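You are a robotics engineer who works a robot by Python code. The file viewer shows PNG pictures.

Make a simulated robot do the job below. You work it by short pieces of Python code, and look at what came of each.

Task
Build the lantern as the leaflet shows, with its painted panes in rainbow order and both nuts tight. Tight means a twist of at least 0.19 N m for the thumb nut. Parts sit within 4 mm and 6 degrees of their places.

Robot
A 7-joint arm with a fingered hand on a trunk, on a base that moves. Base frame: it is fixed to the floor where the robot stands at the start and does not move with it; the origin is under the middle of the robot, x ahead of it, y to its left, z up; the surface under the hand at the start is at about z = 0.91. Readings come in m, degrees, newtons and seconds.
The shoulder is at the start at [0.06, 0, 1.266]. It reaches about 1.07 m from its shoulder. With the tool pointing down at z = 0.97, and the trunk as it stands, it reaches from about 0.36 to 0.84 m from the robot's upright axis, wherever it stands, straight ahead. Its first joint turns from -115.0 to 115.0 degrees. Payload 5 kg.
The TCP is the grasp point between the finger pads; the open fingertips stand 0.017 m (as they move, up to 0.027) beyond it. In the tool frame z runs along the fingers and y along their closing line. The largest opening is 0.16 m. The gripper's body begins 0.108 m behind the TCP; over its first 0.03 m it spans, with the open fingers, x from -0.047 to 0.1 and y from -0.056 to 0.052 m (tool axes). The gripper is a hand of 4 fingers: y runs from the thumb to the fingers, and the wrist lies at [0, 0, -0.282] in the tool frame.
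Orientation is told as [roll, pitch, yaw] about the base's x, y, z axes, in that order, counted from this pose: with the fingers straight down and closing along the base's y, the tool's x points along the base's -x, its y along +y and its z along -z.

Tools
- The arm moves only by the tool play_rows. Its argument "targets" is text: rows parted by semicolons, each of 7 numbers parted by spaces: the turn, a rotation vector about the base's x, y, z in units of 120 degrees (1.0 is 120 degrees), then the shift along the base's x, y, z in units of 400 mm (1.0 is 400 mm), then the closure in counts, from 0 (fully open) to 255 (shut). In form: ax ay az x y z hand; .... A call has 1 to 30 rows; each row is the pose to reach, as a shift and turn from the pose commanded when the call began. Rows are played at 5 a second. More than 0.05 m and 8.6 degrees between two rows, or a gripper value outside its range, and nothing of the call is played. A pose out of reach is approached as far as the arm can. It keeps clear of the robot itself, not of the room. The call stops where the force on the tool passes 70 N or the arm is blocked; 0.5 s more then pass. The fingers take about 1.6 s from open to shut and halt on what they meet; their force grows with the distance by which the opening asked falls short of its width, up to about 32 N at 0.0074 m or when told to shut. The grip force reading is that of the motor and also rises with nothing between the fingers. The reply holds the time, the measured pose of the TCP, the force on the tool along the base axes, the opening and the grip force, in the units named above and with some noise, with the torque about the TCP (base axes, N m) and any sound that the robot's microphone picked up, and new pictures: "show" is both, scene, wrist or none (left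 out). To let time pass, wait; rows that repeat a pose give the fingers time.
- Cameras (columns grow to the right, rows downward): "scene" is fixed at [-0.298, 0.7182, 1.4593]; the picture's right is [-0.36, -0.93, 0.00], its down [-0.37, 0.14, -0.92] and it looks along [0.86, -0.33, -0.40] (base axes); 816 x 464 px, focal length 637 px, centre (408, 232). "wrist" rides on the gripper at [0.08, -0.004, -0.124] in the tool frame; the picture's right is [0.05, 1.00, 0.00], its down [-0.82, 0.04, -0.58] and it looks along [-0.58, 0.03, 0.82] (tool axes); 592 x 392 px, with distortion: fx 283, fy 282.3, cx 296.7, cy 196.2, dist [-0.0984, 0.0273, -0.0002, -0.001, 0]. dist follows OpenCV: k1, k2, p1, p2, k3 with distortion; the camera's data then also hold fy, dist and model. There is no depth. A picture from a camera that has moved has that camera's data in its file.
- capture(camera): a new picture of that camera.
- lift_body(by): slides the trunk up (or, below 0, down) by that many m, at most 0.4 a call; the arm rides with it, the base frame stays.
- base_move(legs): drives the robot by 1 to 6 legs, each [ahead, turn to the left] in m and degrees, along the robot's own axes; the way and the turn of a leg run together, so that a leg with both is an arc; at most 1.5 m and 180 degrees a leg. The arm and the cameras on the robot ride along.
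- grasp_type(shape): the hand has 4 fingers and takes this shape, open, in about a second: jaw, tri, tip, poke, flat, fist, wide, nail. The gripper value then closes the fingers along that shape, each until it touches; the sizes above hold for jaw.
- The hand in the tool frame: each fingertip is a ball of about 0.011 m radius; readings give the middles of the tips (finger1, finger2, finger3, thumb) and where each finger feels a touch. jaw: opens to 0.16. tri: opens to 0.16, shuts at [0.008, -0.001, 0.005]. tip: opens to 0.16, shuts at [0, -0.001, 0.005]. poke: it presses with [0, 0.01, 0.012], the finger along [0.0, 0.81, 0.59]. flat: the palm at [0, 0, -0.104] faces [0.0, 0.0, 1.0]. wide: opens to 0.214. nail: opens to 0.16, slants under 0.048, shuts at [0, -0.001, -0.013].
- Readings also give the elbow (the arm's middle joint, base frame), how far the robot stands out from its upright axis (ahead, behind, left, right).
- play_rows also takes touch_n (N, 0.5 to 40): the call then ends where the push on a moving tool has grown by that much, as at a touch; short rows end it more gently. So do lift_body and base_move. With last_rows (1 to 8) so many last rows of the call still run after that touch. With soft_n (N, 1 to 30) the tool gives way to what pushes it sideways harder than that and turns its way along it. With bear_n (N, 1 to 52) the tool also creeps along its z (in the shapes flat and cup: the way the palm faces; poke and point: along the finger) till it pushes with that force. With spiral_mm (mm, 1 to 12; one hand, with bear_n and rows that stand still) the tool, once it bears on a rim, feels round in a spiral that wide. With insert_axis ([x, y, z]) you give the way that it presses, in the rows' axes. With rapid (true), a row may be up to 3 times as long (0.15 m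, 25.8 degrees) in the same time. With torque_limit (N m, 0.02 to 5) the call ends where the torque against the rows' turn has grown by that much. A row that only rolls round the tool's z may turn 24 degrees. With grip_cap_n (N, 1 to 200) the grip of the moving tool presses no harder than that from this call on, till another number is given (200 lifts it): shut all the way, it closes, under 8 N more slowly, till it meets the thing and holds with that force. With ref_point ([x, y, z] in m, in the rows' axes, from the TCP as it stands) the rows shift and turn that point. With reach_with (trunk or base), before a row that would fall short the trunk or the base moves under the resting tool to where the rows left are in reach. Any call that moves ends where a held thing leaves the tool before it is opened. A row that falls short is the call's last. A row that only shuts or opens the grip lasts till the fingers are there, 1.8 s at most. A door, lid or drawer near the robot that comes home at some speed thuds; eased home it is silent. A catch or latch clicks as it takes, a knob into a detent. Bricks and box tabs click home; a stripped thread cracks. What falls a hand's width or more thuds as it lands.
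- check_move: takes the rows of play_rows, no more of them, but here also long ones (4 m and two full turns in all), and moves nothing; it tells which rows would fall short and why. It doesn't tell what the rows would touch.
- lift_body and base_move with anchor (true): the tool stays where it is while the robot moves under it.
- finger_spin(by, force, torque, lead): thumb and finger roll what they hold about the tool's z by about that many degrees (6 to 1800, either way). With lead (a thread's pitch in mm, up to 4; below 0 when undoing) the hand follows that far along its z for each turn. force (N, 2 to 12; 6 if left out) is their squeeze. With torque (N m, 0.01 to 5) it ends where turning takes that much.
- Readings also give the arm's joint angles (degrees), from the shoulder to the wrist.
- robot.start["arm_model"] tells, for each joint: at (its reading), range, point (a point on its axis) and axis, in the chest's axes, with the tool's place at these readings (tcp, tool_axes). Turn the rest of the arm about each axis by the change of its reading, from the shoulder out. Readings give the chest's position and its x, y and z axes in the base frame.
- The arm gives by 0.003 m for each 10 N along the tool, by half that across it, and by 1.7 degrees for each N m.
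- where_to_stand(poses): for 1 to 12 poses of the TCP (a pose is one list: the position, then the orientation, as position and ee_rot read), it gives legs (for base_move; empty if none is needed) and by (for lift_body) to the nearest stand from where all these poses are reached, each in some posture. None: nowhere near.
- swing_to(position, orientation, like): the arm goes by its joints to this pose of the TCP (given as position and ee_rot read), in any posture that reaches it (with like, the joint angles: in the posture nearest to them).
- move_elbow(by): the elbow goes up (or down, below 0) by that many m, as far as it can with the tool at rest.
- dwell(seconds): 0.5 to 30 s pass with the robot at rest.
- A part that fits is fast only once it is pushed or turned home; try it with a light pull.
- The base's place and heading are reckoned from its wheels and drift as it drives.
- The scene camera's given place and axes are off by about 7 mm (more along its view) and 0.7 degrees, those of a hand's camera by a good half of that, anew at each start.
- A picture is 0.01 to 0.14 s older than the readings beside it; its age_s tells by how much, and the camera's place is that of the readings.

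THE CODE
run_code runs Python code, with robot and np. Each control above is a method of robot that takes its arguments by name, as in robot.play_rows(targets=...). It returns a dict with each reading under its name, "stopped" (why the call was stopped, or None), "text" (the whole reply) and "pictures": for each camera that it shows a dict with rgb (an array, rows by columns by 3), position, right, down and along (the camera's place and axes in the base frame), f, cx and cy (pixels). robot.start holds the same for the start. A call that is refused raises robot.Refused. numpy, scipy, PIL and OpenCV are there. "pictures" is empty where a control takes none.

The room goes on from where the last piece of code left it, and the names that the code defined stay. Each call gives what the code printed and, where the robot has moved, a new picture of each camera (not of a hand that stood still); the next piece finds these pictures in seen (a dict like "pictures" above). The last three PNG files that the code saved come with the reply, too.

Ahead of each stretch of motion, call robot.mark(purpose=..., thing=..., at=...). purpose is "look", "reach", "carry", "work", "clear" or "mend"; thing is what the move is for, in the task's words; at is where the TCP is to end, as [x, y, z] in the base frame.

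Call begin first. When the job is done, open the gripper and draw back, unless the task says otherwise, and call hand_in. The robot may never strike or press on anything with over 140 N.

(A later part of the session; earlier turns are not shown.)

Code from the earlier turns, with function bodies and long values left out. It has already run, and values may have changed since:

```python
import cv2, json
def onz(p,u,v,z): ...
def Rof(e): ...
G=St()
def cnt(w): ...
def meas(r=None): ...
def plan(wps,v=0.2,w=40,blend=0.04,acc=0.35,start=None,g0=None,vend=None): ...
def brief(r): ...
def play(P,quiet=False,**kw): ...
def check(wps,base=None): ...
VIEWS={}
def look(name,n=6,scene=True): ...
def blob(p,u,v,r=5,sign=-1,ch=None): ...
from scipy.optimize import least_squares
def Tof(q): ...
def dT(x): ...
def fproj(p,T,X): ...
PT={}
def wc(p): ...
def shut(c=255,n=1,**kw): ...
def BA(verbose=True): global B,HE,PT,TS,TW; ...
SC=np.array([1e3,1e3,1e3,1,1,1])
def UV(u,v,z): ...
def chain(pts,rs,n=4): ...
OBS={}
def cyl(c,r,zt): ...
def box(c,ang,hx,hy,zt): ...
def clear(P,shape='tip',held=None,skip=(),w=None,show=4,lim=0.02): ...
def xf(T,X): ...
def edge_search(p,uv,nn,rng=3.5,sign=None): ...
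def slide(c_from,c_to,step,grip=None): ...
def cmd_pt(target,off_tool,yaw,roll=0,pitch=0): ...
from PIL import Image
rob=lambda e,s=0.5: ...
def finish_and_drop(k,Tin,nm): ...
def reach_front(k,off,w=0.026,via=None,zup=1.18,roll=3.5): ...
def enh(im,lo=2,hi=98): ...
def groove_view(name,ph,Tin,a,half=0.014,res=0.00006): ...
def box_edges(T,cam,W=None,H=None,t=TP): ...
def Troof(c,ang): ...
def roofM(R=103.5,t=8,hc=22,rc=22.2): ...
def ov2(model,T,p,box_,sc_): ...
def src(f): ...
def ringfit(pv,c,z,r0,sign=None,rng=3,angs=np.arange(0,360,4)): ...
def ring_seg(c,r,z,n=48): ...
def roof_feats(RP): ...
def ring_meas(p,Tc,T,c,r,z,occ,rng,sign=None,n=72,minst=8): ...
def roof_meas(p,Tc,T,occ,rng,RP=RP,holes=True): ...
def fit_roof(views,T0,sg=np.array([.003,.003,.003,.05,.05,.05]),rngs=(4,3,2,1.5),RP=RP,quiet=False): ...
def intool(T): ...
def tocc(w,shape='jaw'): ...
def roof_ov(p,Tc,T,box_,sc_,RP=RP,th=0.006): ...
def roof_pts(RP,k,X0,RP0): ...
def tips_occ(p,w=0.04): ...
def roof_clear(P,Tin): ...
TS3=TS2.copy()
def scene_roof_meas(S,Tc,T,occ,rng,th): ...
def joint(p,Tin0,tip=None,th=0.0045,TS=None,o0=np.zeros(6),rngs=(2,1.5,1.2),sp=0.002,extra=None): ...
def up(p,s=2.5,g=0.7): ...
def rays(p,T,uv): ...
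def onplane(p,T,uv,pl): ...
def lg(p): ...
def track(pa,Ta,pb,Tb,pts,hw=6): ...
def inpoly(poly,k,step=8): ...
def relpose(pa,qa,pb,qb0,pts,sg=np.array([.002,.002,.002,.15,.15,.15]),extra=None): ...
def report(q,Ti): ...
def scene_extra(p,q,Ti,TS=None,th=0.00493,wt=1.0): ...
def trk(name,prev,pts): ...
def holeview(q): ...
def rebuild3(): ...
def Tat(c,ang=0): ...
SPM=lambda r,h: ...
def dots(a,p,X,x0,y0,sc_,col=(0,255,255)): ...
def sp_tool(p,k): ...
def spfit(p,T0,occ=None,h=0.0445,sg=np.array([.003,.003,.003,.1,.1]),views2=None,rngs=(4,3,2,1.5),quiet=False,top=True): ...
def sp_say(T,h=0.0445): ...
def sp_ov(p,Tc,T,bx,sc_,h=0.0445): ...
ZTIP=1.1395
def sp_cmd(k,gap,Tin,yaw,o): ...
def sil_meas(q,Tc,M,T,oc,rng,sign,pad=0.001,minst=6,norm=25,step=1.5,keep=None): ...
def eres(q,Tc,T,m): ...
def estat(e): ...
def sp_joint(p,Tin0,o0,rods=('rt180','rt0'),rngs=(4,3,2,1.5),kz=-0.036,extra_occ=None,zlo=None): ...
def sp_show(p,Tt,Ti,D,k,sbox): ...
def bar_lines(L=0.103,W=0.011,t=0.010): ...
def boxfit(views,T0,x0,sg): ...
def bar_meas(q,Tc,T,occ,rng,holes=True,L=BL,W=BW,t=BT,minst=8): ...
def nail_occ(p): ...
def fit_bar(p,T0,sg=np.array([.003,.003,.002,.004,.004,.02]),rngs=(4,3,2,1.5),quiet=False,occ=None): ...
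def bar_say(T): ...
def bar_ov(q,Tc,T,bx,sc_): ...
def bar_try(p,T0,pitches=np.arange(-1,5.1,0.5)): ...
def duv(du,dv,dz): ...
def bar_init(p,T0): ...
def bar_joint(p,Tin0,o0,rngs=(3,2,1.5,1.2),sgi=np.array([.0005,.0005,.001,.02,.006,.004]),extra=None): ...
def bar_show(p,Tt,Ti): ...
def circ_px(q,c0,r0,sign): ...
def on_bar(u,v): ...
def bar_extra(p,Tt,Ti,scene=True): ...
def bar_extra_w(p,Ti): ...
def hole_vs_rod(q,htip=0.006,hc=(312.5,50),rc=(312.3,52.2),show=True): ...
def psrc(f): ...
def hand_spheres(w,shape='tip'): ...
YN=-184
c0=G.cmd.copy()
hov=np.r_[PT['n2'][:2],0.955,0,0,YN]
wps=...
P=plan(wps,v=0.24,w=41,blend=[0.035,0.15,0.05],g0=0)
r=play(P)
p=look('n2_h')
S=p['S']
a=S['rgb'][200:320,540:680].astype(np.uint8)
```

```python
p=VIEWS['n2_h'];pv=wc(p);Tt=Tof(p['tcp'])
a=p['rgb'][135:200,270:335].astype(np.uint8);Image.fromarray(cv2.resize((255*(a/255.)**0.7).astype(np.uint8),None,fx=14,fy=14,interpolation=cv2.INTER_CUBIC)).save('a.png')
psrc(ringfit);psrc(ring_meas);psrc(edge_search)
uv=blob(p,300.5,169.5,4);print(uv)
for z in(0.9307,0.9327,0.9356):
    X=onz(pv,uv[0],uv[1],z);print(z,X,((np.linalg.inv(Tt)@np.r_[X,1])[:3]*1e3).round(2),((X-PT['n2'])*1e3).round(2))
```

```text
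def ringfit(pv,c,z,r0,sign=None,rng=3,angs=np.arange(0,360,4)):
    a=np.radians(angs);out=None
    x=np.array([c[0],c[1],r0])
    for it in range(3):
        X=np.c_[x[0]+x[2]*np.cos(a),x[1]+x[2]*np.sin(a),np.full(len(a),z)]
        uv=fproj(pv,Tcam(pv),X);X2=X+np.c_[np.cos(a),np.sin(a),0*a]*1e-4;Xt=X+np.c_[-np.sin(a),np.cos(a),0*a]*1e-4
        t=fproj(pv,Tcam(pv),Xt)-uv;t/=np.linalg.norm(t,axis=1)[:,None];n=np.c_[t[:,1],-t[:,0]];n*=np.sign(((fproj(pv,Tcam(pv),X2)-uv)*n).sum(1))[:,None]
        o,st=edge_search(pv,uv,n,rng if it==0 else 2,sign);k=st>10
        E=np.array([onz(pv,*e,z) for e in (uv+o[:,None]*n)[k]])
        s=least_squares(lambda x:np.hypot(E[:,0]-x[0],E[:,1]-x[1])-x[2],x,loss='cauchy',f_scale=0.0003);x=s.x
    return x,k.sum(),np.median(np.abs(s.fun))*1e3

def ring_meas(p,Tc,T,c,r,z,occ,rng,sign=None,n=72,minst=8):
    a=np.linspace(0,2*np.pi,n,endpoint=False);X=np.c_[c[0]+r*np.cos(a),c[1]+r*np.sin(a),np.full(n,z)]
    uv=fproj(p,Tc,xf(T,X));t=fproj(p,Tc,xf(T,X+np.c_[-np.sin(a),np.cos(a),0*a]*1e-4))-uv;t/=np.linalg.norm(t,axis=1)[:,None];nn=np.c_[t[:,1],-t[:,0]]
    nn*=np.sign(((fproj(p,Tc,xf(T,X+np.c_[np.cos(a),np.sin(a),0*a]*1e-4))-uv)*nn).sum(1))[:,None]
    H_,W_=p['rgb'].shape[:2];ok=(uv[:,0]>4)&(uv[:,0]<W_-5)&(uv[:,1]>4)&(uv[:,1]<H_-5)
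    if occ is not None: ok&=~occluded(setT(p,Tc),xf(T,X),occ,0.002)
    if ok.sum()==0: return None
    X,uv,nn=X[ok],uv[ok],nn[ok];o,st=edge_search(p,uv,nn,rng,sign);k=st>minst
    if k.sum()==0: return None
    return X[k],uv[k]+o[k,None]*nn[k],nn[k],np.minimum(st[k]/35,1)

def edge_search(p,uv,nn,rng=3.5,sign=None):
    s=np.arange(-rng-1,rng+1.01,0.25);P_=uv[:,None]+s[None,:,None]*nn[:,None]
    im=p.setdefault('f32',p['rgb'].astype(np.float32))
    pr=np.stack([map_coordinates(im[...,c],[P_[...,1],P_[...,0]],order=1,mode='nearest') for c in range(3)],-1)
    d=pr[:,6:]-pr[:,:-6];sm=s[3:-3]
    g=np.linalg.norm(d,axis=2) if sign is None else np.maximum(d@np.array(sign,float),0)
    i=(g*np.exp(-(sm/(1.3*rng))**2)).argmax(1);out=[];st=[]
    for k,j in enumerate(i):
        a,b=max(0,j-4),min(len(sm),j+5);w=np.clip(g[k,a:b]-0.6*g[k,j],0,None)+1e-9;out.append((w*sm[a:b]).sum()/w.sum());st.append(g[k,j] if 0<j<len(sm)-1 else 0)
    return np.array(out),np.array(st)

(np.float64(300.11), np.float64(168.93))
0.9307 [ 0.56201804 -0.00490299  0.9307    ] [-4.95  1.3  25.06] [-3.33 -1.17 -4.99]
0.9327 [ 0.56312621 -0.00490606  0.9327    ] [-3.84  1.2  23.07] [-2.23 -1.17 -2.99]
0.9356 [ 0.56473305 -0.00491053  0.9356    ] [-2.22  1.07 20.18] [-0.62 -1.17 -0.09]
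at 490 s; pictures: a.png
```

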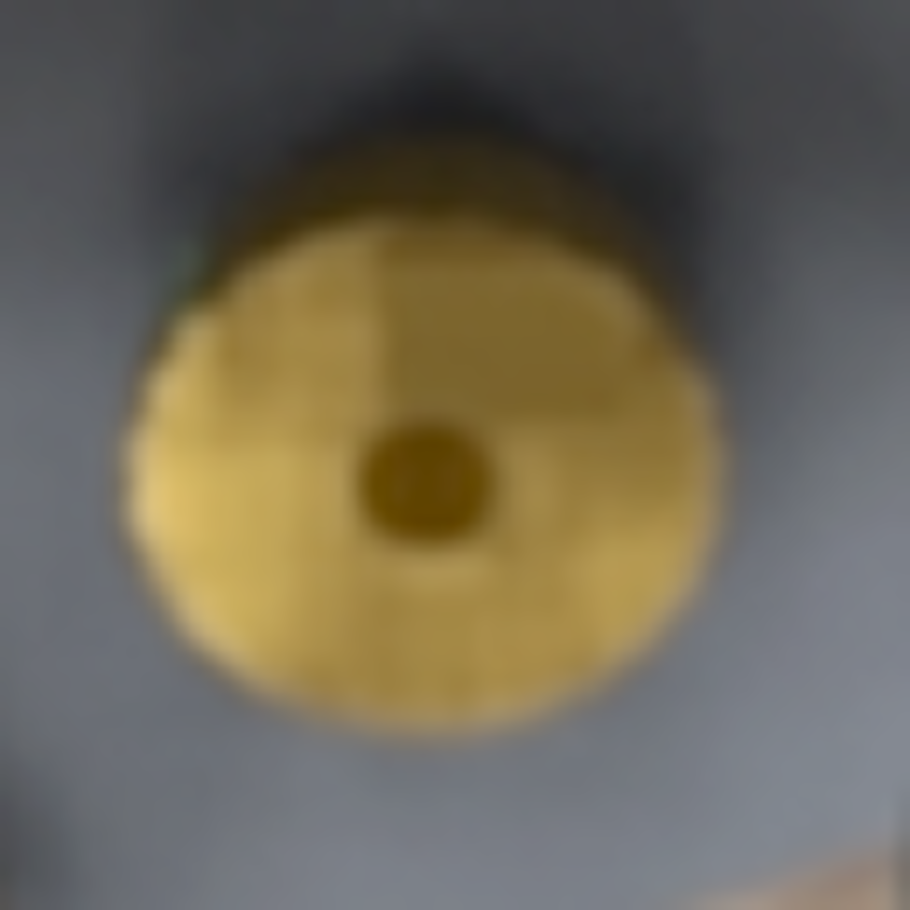

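```python
print(ringfit(pv,[0.5647,-0.0049],0.9356,0.013),ringfit(pv,[0.5647,-0.0049],0.9356,0.003))
Xn=onz(pv,uv[0],uv[1],0.9356)
G.o=meas()-G.cmd;G.o[:3]*=0.6;G.o[3:]*=0.5
q=cmd_pt(np.r_[Xn[:2],0.9215],[0,-0.0006,0],YN);print(q)
P=plan([np.r_[q[:2],0.942,q[3:]],np.r_[q[:2],0.9265,q[3:]]],v=0.06,blend=0.008);print(len(P))
r=play(P)
r=play(slide(G.cmd,np.r_[q[:2],0.9205,q[3:]],0.003),touch_n=3.5)
p=look('n2_at');pv=wc(p);Tt=Tof(p['tcp'])
Image.fromarray(cv2.resize(p['rgb'].astype(np.uint8),None,fx=2,fy=2,interpolation=cv2.INTER_CUBIC)).save('a.png')
S=p['S'];a=S['rgb'][220:320,550:680].astype(np.uint8);Image.fromarray(cv2.resize(a,None,fx=8,fy=8,interpolation=cv2.INTER_CUBIC)).save('b.png')
u0=fproj(p,Tt@HE,Xn)[0];uv=blob(p,*u0,5);X=onz(pv,uv[0],uv[1],0.9356);print(u0,uv,X,((np.linalg.inv(Tt)@np.r_[X,1])[:3]*1e3).round(2))
print(ringfit(pv,X,0.9356,0.013))
```

```text
(array([ 0.56452438, -0.00479938,  0.01321183]), np.int64(90), np.float64(0.059109963466197346)) (array([ 0.56451221, -0.00479678,  0.0032369 ]), np.int64(90), np.float64(0.03376718906766721))
[ 5.63762264e-01 -5.23091842e-03  9.21020000e-01  3.00000000e-01
 -1.50000000e-01 -1.84050000e+02]
4
time 491.2 | position [0.5644, -0.0049, 0.926] | ee_rot [-0.1, 0.1, 176.2] | force [0.0, -0.2, -0.3] | torque [-0.02, -0.01, 0.02] | grip_width 0.0361 | finger_force 0.0 | stop None
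    fingertips: [[0.0304, 0.1241, -0.0151], [0.0003, 0.0282, -0.011], [-0.0305, 0.1239, -0.0141], [-0.0002, -0.0308, -0.0141]]
    joint angles: [45.6, 37.8, -8.8, 117.5, 4.9, 29.7, 58.9]
    joints allow a turn about the tool's z of: [180.0, -280.0]
    meas-cmd [ 0.64  0.33 -0.5  -0.4   0.25  0.25]
time 492.1 | position [0.5651, -0.0067, 0.9203] | ee_rot [0.0, 0.2, 176.2] | force [1.4, 0.0, 2.5] | torque [-0.01, 0.0, -0.02] | grip_width 0.0361 | finger_force 0.0 | stop None
    fingertips: [[0.0304, 0.1241, -0.0151], [-0.0002, 0.0284, -0.0119], [-0.0305, 0.1239, -0.0141], [-0.0002, -0.0308, -0.0141]]
    touch: [-, [-0.0013, 0.022, -0.0002], -, [0.0, -0.0314, -0.0013]]
    joint angles: [45.8, 38.5, -8.6, 117.3, 5.3, 28.9, 58.8]
    joints allow a turn about the tool's z of: [180.0, -280.0]
    meas-cmd [ 1.34 -1.47 -0.2  -0.3   0.35  0.25]
[295.73138374 198.95172778] (np.float64(296.95), np.float64(199.31)) [ 0.56449498 -0.00554565  0.9356    ] [ -0.63  -1.11 -15.3 ]
(array([ 0.56456822, -0.00534349,  0.01294158]), np.int64(90), np.float64(0.09725451623959942))
at 492 s; pictures: scene, wrist, a.png, b.png
```

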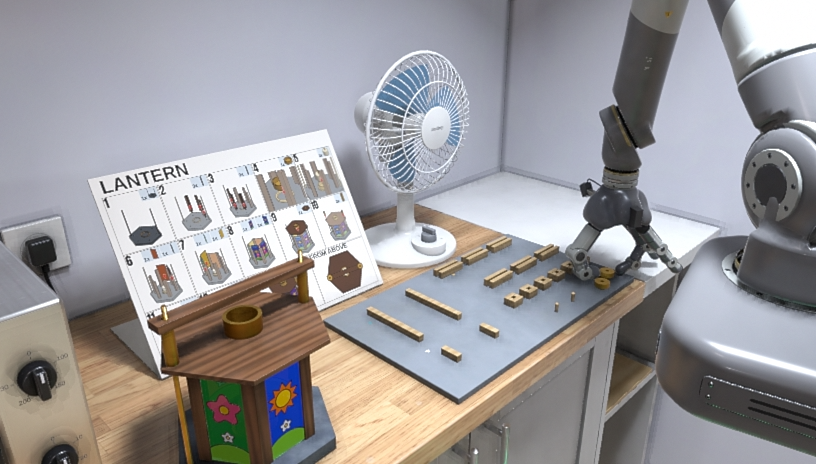

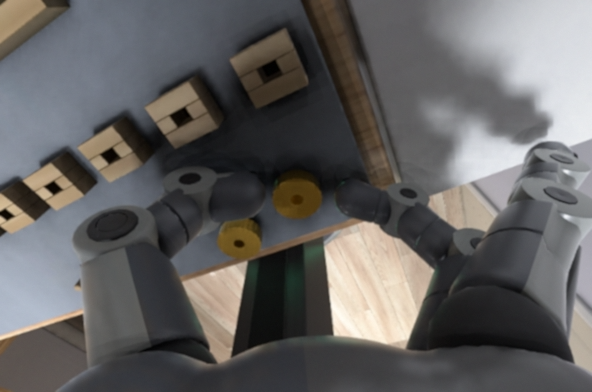

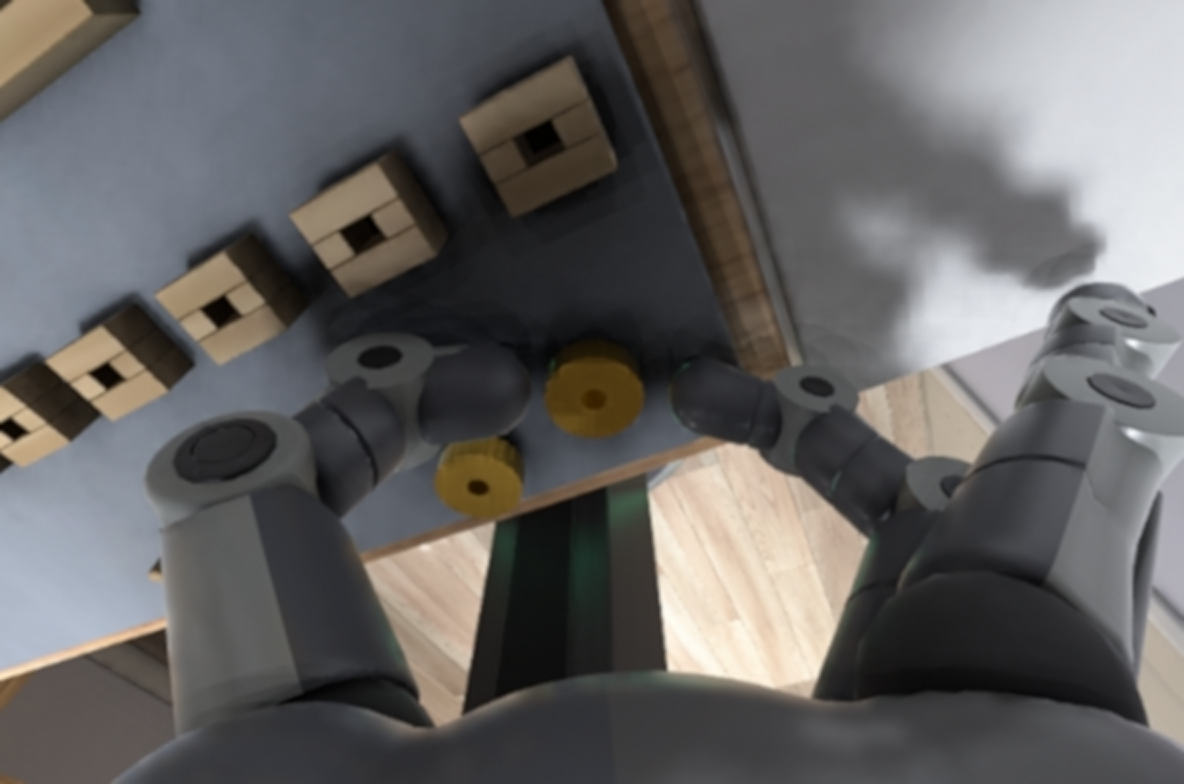

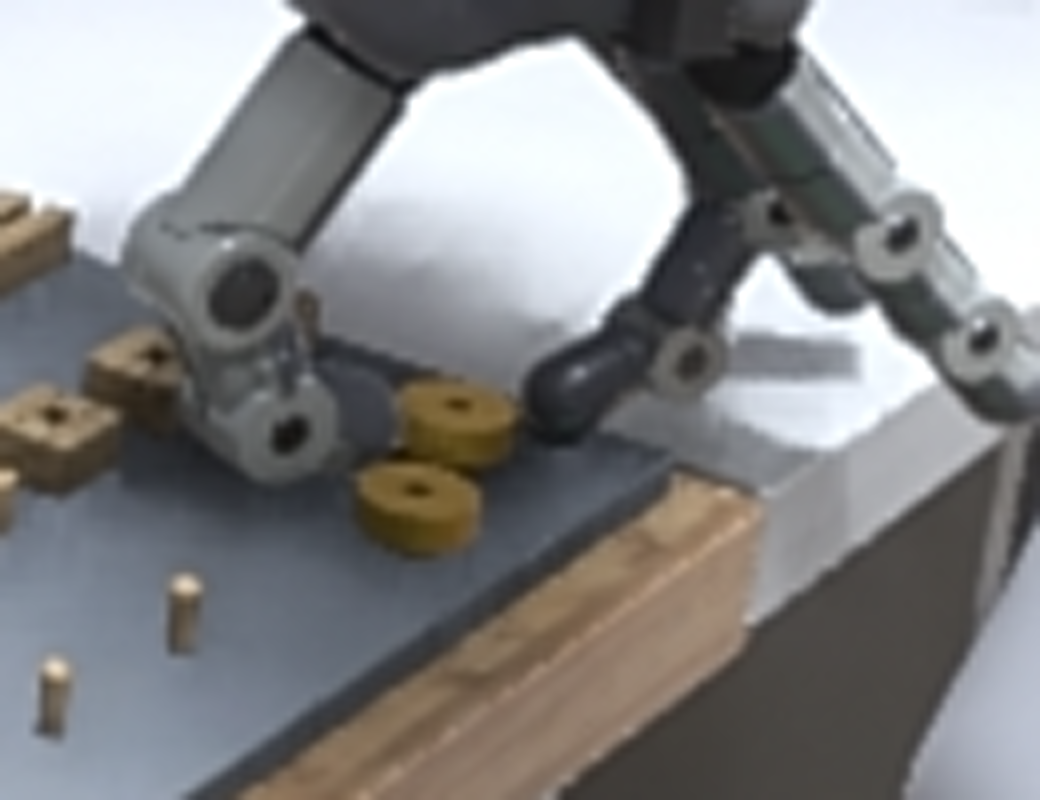

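```python
r=shut(255,4,grip_cap_n=5,bear_n=3);G.cmd=meas()
p=look('n2_g');pv=wc(p);Tt=Tof(p['tcp'])
a=p['rgb'][150:250,220:380].astype(np.uint8);Image.fromarray(cv2.resize((255*(a/255.)**0.6).astype(np.uint8),None,fx=8,fy=8,interpolation=cv2.INTER_CUBIC)).save('a.png')
S=p['S'];a=S['rgb'][240:300,570:650].astype(np.uint8);Image.fromarray(cv2.resize(a,None,fx=12,fy=12,interpolation=cv2.INTER_CUBIC)).save('b.png')
uv=blob(p,*uv,5);X=onz(pv,uv[0],uv[1],0.9356);print(uv,X,((np.linalg.inv(Tt)@np.r_[X,1])[:3]*1e3).round(2))
```

```text
time 493.4 | position [0.5652, -0.0067, 0.9201] | ee_rot [-0.1, 0.2, 176.2] | force [0.2, -0.4, 3.6] | torque [0.04, -0.02, 0.01] | grip_width 0.0205 | finger_force 5.5 | stop None
    mean force: [-0.02, 0.49, 2.57]
    fingertips: [[0.03, 0.1186, -0.0102], [-0.0003, 0.0187, -0.0126], [-0.0303, 0.1188, -0.0107], [0.0003, -0.0249, -0.0137]]
    touch: [-, [-0.0002, 0.0118, -0.0101], -, [-0.0001, -0.0178, -0.01]]
    joint angles: [45.9, 38.5, -8.5, 117.3, 5.3, 28.9, 58.8]
    joints allow a turn about the tool's z of: [180.0, -280.0]
    meas-cmd [ 1.44 -1.47 -0.4  -0.4   0.35  0.25]
(np.float64(296.76), np.float64(198.56)) [ 0.56521495 -0.0054794   0.9356    ] [-1.00e-02 -1.25e+00 -1.55e+01]
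at 493 s; pictures: scene, wrist, a.png, b.png
```

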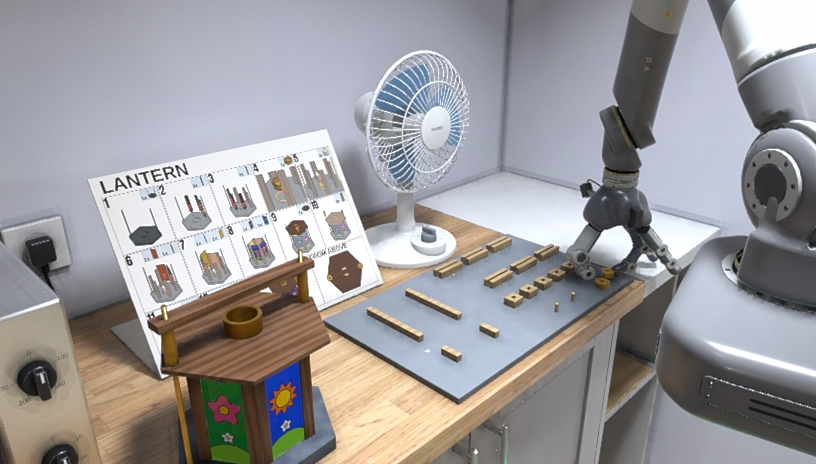

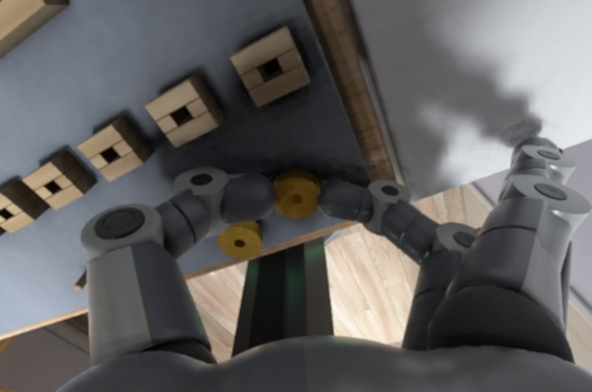

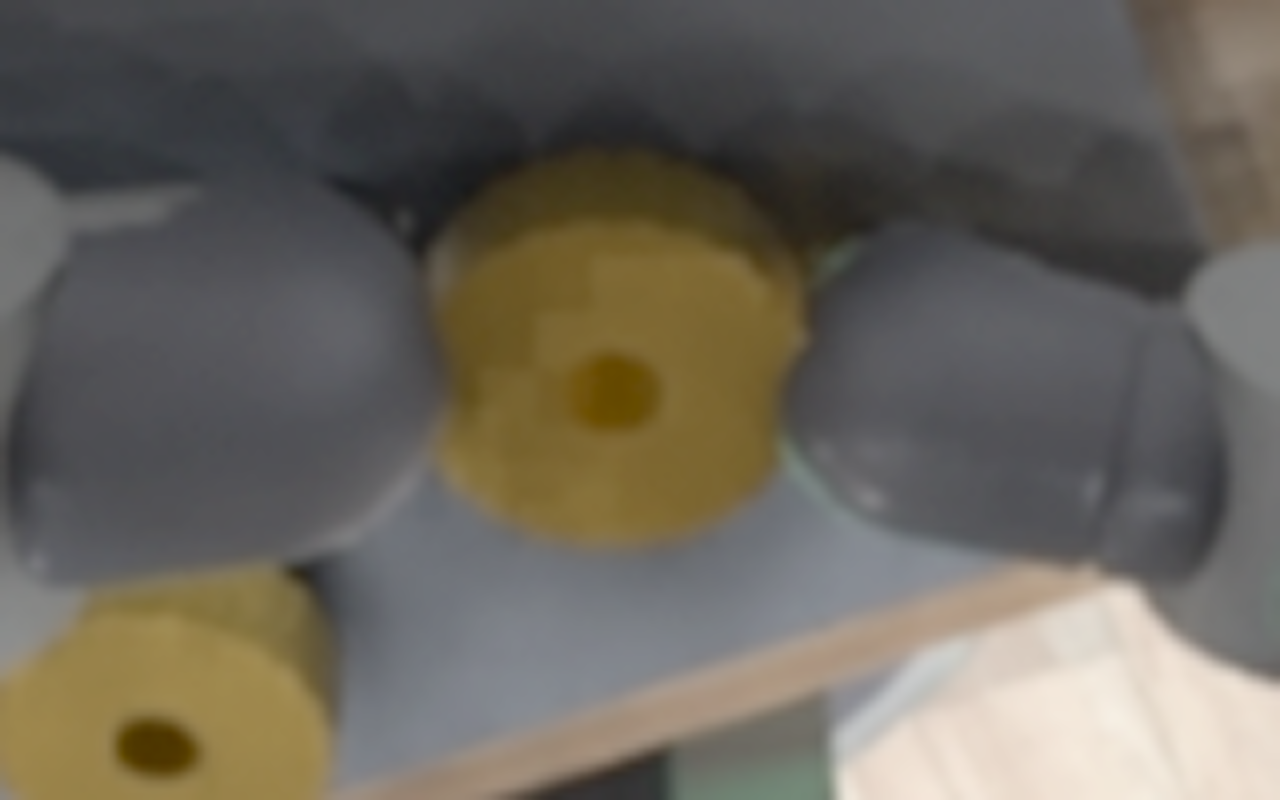

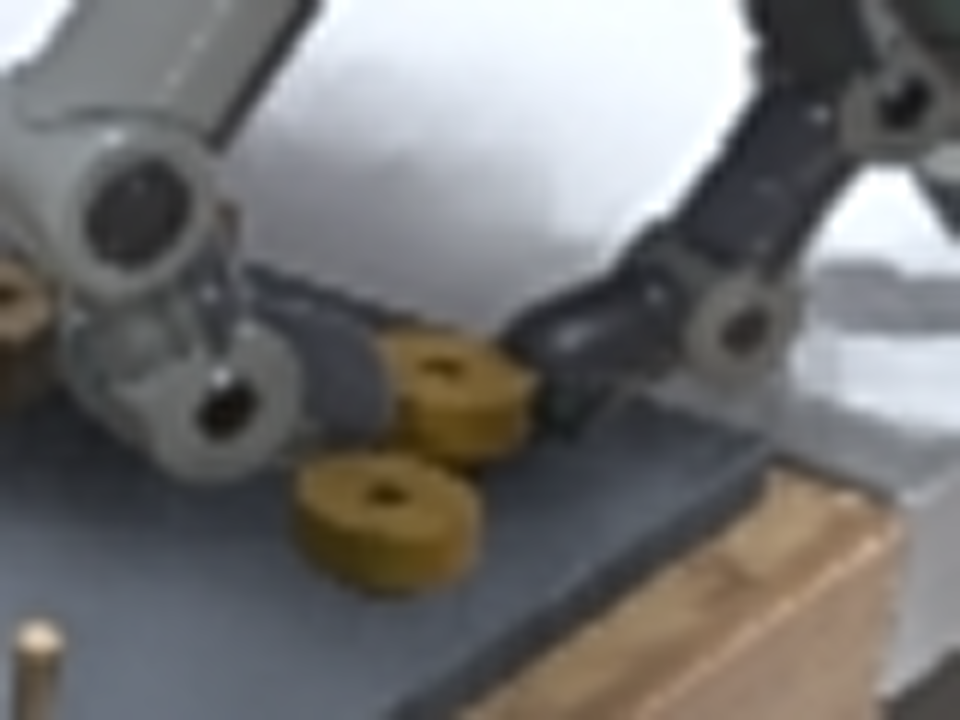

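```python
robot.mark(purpose='carry',thing='thumb nut',at=[float(PT['rt0'][0]),float(PT['rt0'][1]),1.139])
c0=G.cmd.copy()
r=play([np.r_[c0[:2],c0[2]+d,c0[3:],255] for d in(0.003,0.009,0.017,0.022)])
p=look('n2_up');pv=wc(p);Tt=Tof(p['tcp'])
a=p['rgb'][150:250,220:380].astype(np.uint8);Image.fromarray(cv2.resize((255*(a/255.)**0.6).astype(np.uint8),None,fx=8,fy=8,interpolation=cv2.INTER_CUBIC)).save('a.png')
S=p['S'];a=S['rgb'][230:290,570:650].astype(np.uint8);Image.fromarray(cv2.resize(a,None,fx=12,fy=12,interpolation=cv2.INTER_CUBIC)).save('b.png')
print(blob(p,*uv,5))
```

```text
time 494.6 | position [0.5652, -0.0053, 0.9427] | ee_rot [-0.1, 0.2, 176.2] | force [0.4, 0.1, -0.2] | torque [0.0, 0.02, 0.01] | grip_width 0.0196 | finger_force 4.8 | stop None
    fingertips: [[0.0302, 0.101, 0.0018], [-0.0003, 0.0187, -0.0126], [-0.0297, 0.1009, 0.002], [0.0003, -0.0249, -0.0137]]
    touch: [-, [0.0006, 0.0106, -0.0122], -, [0.0003, -0.0147, -0.0145]]
    joint angles: [44.9, 35.8, -9.6, 117.7, 4.1, 31.7, 58.6]
    joints allow a turn about the tool's z of: [180.0, -280.0]
    meas-cmd [0.  1.4 0.6 0.  0.  0. ]
(np.float64(296.37), np.float64(198.2))
at 495 s; pictures: scene, wrist, a.png, b.png
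```

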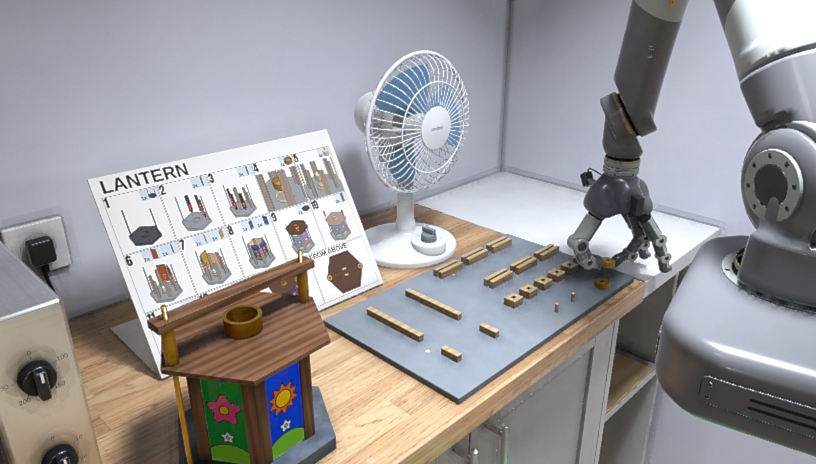

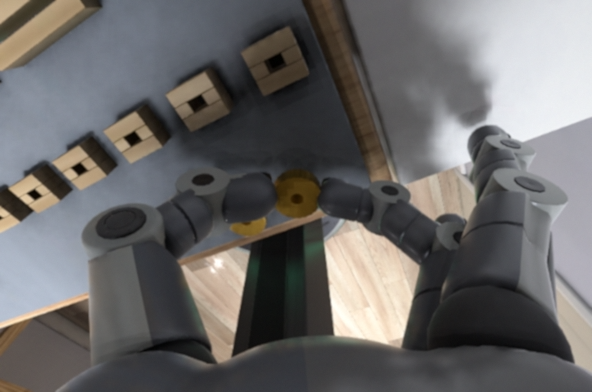

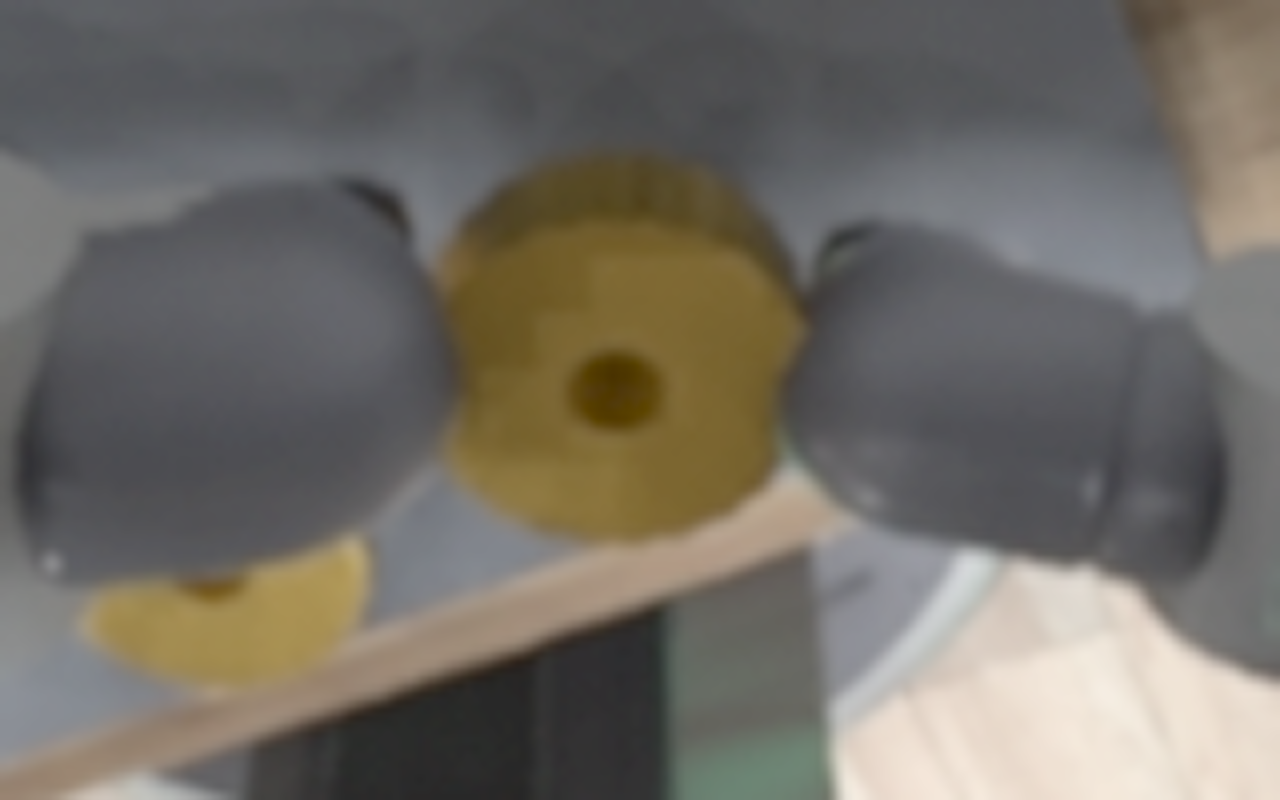

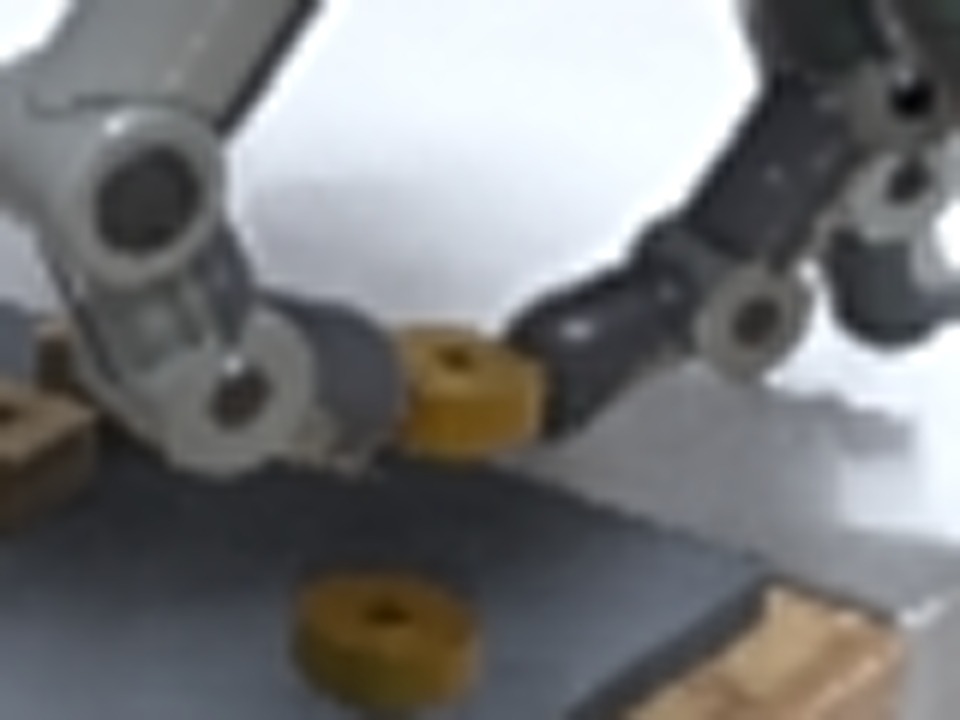

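```python
def nut_occ(p):
    t=np.array(p['tips']);l=[]
    l+=chain([tuple(t[3]+[0,0,-0.003]),tuple(t[3]+[0,-0.027,-0.003])],[0.0135,0.015])
    l+=chain([tuple(t[1]+[0,0,-0.003]),tuple(t[1]+[0,0.028,-0.008])],[0.0115,0.013])
    return np.array(l)
def sub(m,k): return None if m is None or k.sum()==0 else tuple(a[k] for a in m)
def nut_meas(p,Tc,T,oc,rng,H_):
    D={}
    m=ring_meas(p,Tc,T,(0,0),0.013,0,None,rng,n=72,minst=6)
    def vis(m):
        if m is None: return None
        X=xf(np.linalg.inv(Tc@np.linalg.inv(HE))@T,m[0]);c=(np.linalg.inv(Tc@np.linalg.inv(HE))@T)[:3,3]
        return X-c
    d=vis(m);D['top']=sub(m,np.abs(d[:,0])>0.0075)
    D['hole']=ring_meas(p,Tc,T,(0,0),0.00315,0,None,min(rng,2),sign=np.ones(3)/1.73,n=32,minst=5)
    m=ring_meas(p,Tc,T,(0,0),0.013,-H_,None,min(rng,2.5),sign=[-0.3,-0.1,0.9],n=72,minst=5)
    if m is not None:
        d=vis(m);D['bot']=sub(m,d[:,0]>0.007)
    return {k:v for k,v in D.items() if v is not None}
def nutfit(p,T0,H_=0.011,freeH=False,sg=np.array([0.003,0.003,0.0007,0.1,0.1,0.003])):
    x=np.zeros(6);sg=sg.copy()
    if not freeH: sg[5]=1e-6
    for rng in(3,2,1.5):
        D=nut_meas(p,HE,T0@dT(np.r_[x[:5],0]),None,rng,H_+x[5]);h0=x[5]
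        def res(x,det=False):
            T=T0@dT(np.r_[x[:5],0]);E={}
            for k,m in D.items():
                m2=(m[0]-[0,0,x[5]-h0],)+m[1:] if k=='bot' else m
                E[k]=eres(p,HE,T,m2)
            if det: return {k:estat(e) for k,e in E.items()}
            return np.concatenate([x/sg]+[rob(E[k])*D[k][3]/0.5 for k in D])
        x=least_squares(res,x,x_scale=sg).x
    T=T0@dT(np.r_[x[:5],0]);print('nut top',(T[:3,3]*1e3).round(2),'axis',np.degrees(T[:2,2]).round(2),'H',round((H_+x[5])*1e3,2),res(x,True));return T
Tn0=np.diag([-1.,1,-1,1]);Tn0[:3,3]=[0,-0.00125,-0.0155]
for k in('n2_g','n2_up'):
    TinN=nutfit(VIEWS[k],Tn0,freeH=True)
    T_=nutfit(VIEWS[k],Tn0,freeH=True,sg=np.array([0.003,0.003,0.005,0.1,0.1,0.003]))
p=VIEWS['n2_h'];Tq=np.linalg.inv(Tof(p['tcp']))@Tat(np.r_[0.5645,-0.0048,0.9356]);nutfit(p,Tq,freeH=True);
```

```text
nut top [ -0.04  -1.59 -15.52] axis [0.04 0.05] H 11.0 {'top': (42, 0.02, 0.05), 'hole': (32, -0.06, 0.11)}
nut top [  0.14  -1.6  -15.79] axis [-0.17  0.03] H 11.0 {'top': (42, 0.03, 0.05), 'hole': (32, -0.07, 0.11)}
nut top [ -0.05  -1.35 -15.36] axis [-0.37  0.76] H 8.41 {'top': (41, 0.03, 0.13), 'hole': (32, -0.06, 0.08), 'bot': (23, -0.03, 0.07)}
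nut top [ -0.7   -1.31 -14.42] axis [0.33 0.77] H 8.77 {'top': (41, -0.01, 0.13), 'hole': (32, -0.06, 0.09), 'bot': (23, -0.01, 0.06)}
nut top [-2.29  0.94 19.96] axis [ 2.25 -0.38] H 10.36 {'top': (44, 0.0, 0.09), 'hole': (32, -0.09, 0.09), 'bot': (13, 0.24, 0.44)}
at 495 s; pictures: none, as the robot has not moved
```

```python
TinN=nutfit(VIEWS['n2_up'],Tn0,H_=0.0087)
HN=0.012
def nut_cmd(k,gap,Tin,yaw,o,level=True):
    n=Tin[:3,2]
    e=np.r_[least_squares(lambda e:(Rof([e[0],e[1],yaw])@n)[:2],[0,0]).x,yaw] if level else np.array([0,0,yaw])
    bot=Tin[:3,3]-n*HN
    return np.r_[np.r_[PT[k][:2],ZTIP+gap]-Rof(e)@bot,e]-o
for k in('s1_a','s1_b','s1_c','s2_a','s2_b','s2_c','b_a','b_b','b_i'):
    v_=VIEWS[k];print(k,v_['cmd'].round(4),((v_['true']-v_['cmd'])*SC).round(2),((v_['true']-v_['tcp'])*SC).round(2))
YL_=-62.5
hov=nut_cmd('rt0',0.008,TinN,YL_,np.zeros(6),level=False);print(hov)
c0=G.cmd.copy()
wps=[np.r_[UV(-0.222,0.525,1.01),0,0,-180],np.r_[UV(0.22,0.585,1.19),0,0,-80],np.r_[hov[:2],1.185,0,0,YL_],hov]
P=plan(wps,v=0.2,w=38,blend=[0.05,0.08,0.03],acc=0.3)
clear(P,'nail',w=0.02,skip=('n2',),lim=0.05,show=8);print(len(P));check(P[:30])
```

```text
nut top [ -0.16  -1.34 -15.21] axis [-0.26  0.79] H 8.7 {'top': (41, 0.03, 0.12), 'hole': (32, -0.07, 0.08), 'bot': (23, 0.09, 0.09)}
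s1_a [  0.334    0.7425   1.1832   4.4473   0.1546 -65.6   ] [ 1.61  1.83  2.21  0.04  0.03 -0.46] [ 0.57  1.81  2.08 -0.01 -0.01 -0.06]
s1_b [  0.3341   0.7408   1.1747   4.4473   0.1546 -65.6   ] [ 1.21  1.43  2.09  0.03  0.05 -0.41] [ 0.46 -0.39  1.46 -0.03  0.   -0.01]
Traceback (most recent call last):
  File "code283", line 9, in <module>
    v_=VIEWS[k];print(k,v_['cmd'].round(4),((v_['true']-v_['cmd'])*SC).round(2),((v_['true']-v_['tcp'])*SC).round(2))
                                             ~~^^^^^^^^
KeyError: 'true'
at 495 s; pictures: none, as the robot has not moved
```

```python
for k in('s1_a','s1_b','s1_c','s2_a','s2_b','s2_c','b_a','b_b','b_i'):
    v_=VIEWS[k]
    if 'true' in v_: print(k,v_['cmd'].round(4),((v_['true']-v_['cmd'])*SC).round(2),((v_['true']-v_['tcp'])*SC).round(2))
YL_=-62.5
hov=nut_cmd('rt0',0.008,TinN,YL_,np.zeros(6),level=False);print(hov)
c0=G.cmd.copy()
wps=[np.r_[UV(-0.222,0.525,1.01),0,0,-180],np.r_[UV(0.22,0.585,1.19),0,0,-80],np.r_[hov[:2],1.185,0,0,YL_],hov]
P=plan(wps,v=0.2,w=38,blend=[0.05,0.08,0.03],acc=0.3)
clear(P,'nail',w=0.02,skip=('n2',),lim=0.05,show=8);print(len(P));check(P[:30])
```

```text
s1_a [  0.334    0.7425   1.1832   4.4473   0.1546 -65.6   ] [ 1.61  1.83  2.21  0.04  0.03 -0.46] [ 0.57  1.81  2.08 -0.01 -0.01 -0.06]
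s1_b [  0.3341   0.7408   1.1747   4.4473   0.1546 -65.6   ] [ 1.21  1.43  2.09  0.03  0.05 -0.41] [ 0.46 -0.39  1.46 -0.03  0.   -0.01]
s2_a [ 4.1660e-01  5.8470e-01  1.1811e+00  4.7318e+00 -6.3300e-02 -6.5600e+01] [-0.06  0.49  0.35 -0.03 -0.19 -0.03] [ 0.35  1.78  0.25 -0.   -0.06 -0.03]
s2_b [ 4.1820e-01  5.8400e-01  1.1748e+00  4.7318e+00 -6.3300e-02 -6.5600e+01] [ 0.07  0.66 -0.69 -0.03 -0.15 -0.04] [ 0.18  1.55  0.51  0.01 -0.11 -0.04]
b_a [  0.366    0.6791   1.1567   2.7249  -0.5145 -61.8345] [ 1.77  0.35  1.43 -0.2   0.47  0.36] [-0.31  0.33  0.94  0.02  0.15  0.03]
b_b [  0.3648   0.6797   1.1501   2.7249  -0.5145 -62.2345] [ 2.84 -0.9   1.39  0.22  0.27  0.36] [ 0.86 -0.11  0.8   0.05  0.26  0.02]
b_i [  0.3654   0.6799   1.1236   2.7     -0.4    -62.5   ] [1.02 1.13 0.7  0.03 0.   0.08] [1.02 1.13 0.7  0.03 0.   0.08]
[  0.41949376   0.58585039   1.14428522   0.           0.
 -62.5       ]
clear(23 rows): ['thumb-rod0 14.0@22', 'f2-rod0 14.3@22', 'thumb-n1 23.5@0', 'f2-bar 24.1@22', 'thumb-bar 24.7@22', 'thumb-blk4 24.8@0', 'thumb-blk3 27.2@0', 'f3-counter 27.5@0']
23
every row is in reach
fingertips at the last pose, as now bent (base frame): [[0.495, 0.66, 1.142], [0.436, 0.595, 1.156], [0.523, 0.606, 1.142], [0.397, 0.575, 1.158]]
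at 495 s; pictures: scene, wrist
```

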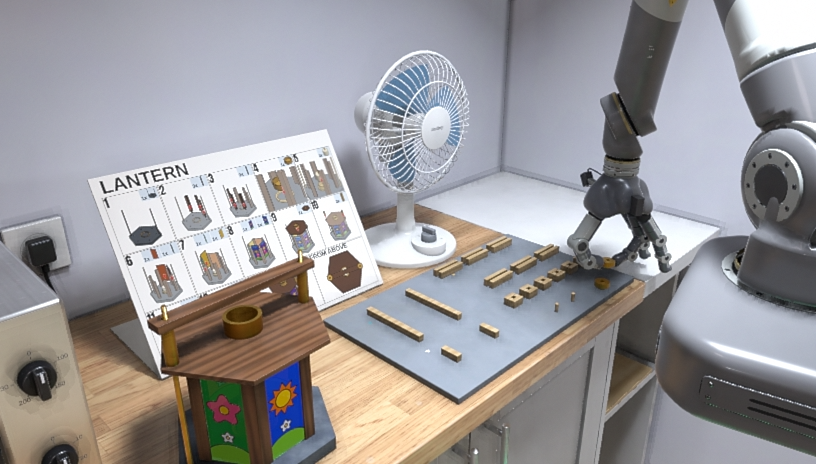

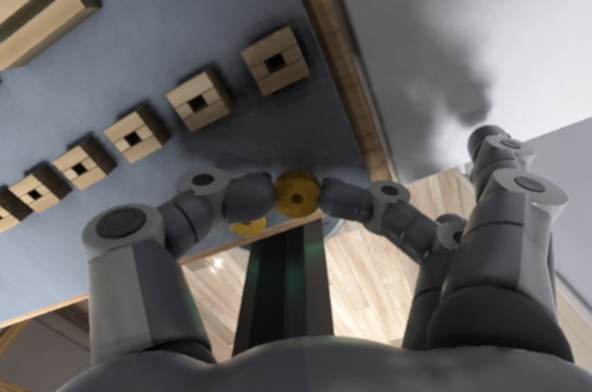

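```python
hov[:2]-=[0.0005,0.0005];wps[-1]=hov;wps[-2][:2]=hov[:2]
P=plan(wps,v=0.2,w=38,blend=[0.05,0.08,0.03],acc=0.3)
r=play(P)
p=look('n2_a');del OBS['n2']
def nut_pics(p,k='rt0',g=0.7):
    a=p['rgb'][110:270,210:390].astype(np.uint8);Image.fromarray(cv2.resize((255*(a/255.)**g).astype(np.uint8),None,fx=6,fy=6,interpolation=cv2.INTER_CUBIC)).save('a.png')
    S=p['S'];c=fproj(S,TS3,np.r_[PT[k][:2],ZTIP])[0].astype(int)
    a=S['rgb'][c[1]-35:c[1]+35,c[0]-45:c[0]+45].astype(np.uint8);Image.fromarray(cv2.resize((255*(a/255.)**0.8).astype(np.uint8),None,fx=12,fy=12,interpolation=cv2.INTER_CUBIC)).save('b.png')
nut_pics(p);nutfit(p,TinN,H_=0.0087);
```

```text
time 499.7 | position [0.4176, 0.5853, 1.1442] | ee_rot [0.0, -0.1, -62.8] | force [-0.3, -0.7, 0.3] | torque [0.0, 0.01, -0.02] | grip_width 0.0196 | finger_force 5.4 | stop None
    fingertips: [[0.0304, 0.1001, 0.0019], [-0.0003, 0.0187, -0.0126], [-0.0297, 0.1009, 0.002], [0.0003, -0.0249, -0.0137]]
    touch: [-, [0.0002, 0.0098, -0.0123], -, [-0.0004, -0.0144, -0.0142]]
    joint angles: [-1.3, 25.5, 24.0, 98.2, -31.0, 69.1, 19.5]
    joints allow a turn about the tool's z of: [260.0, -210.0]
    meas-cmd [-1.39 -0.05 -0.09  0.   -0.1  -0.3 ]
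nut top [ -0.09  -1.28 -15.17] axis [0.62 2.02] H 8.7 {'top': (39, 0.18, 0.29), 'hole': (32, -0.03, 0.06), 'bot': (16, 0.02, 0.31)}
at 500 s; pictures: scene, wrist, a.png, b.png
```

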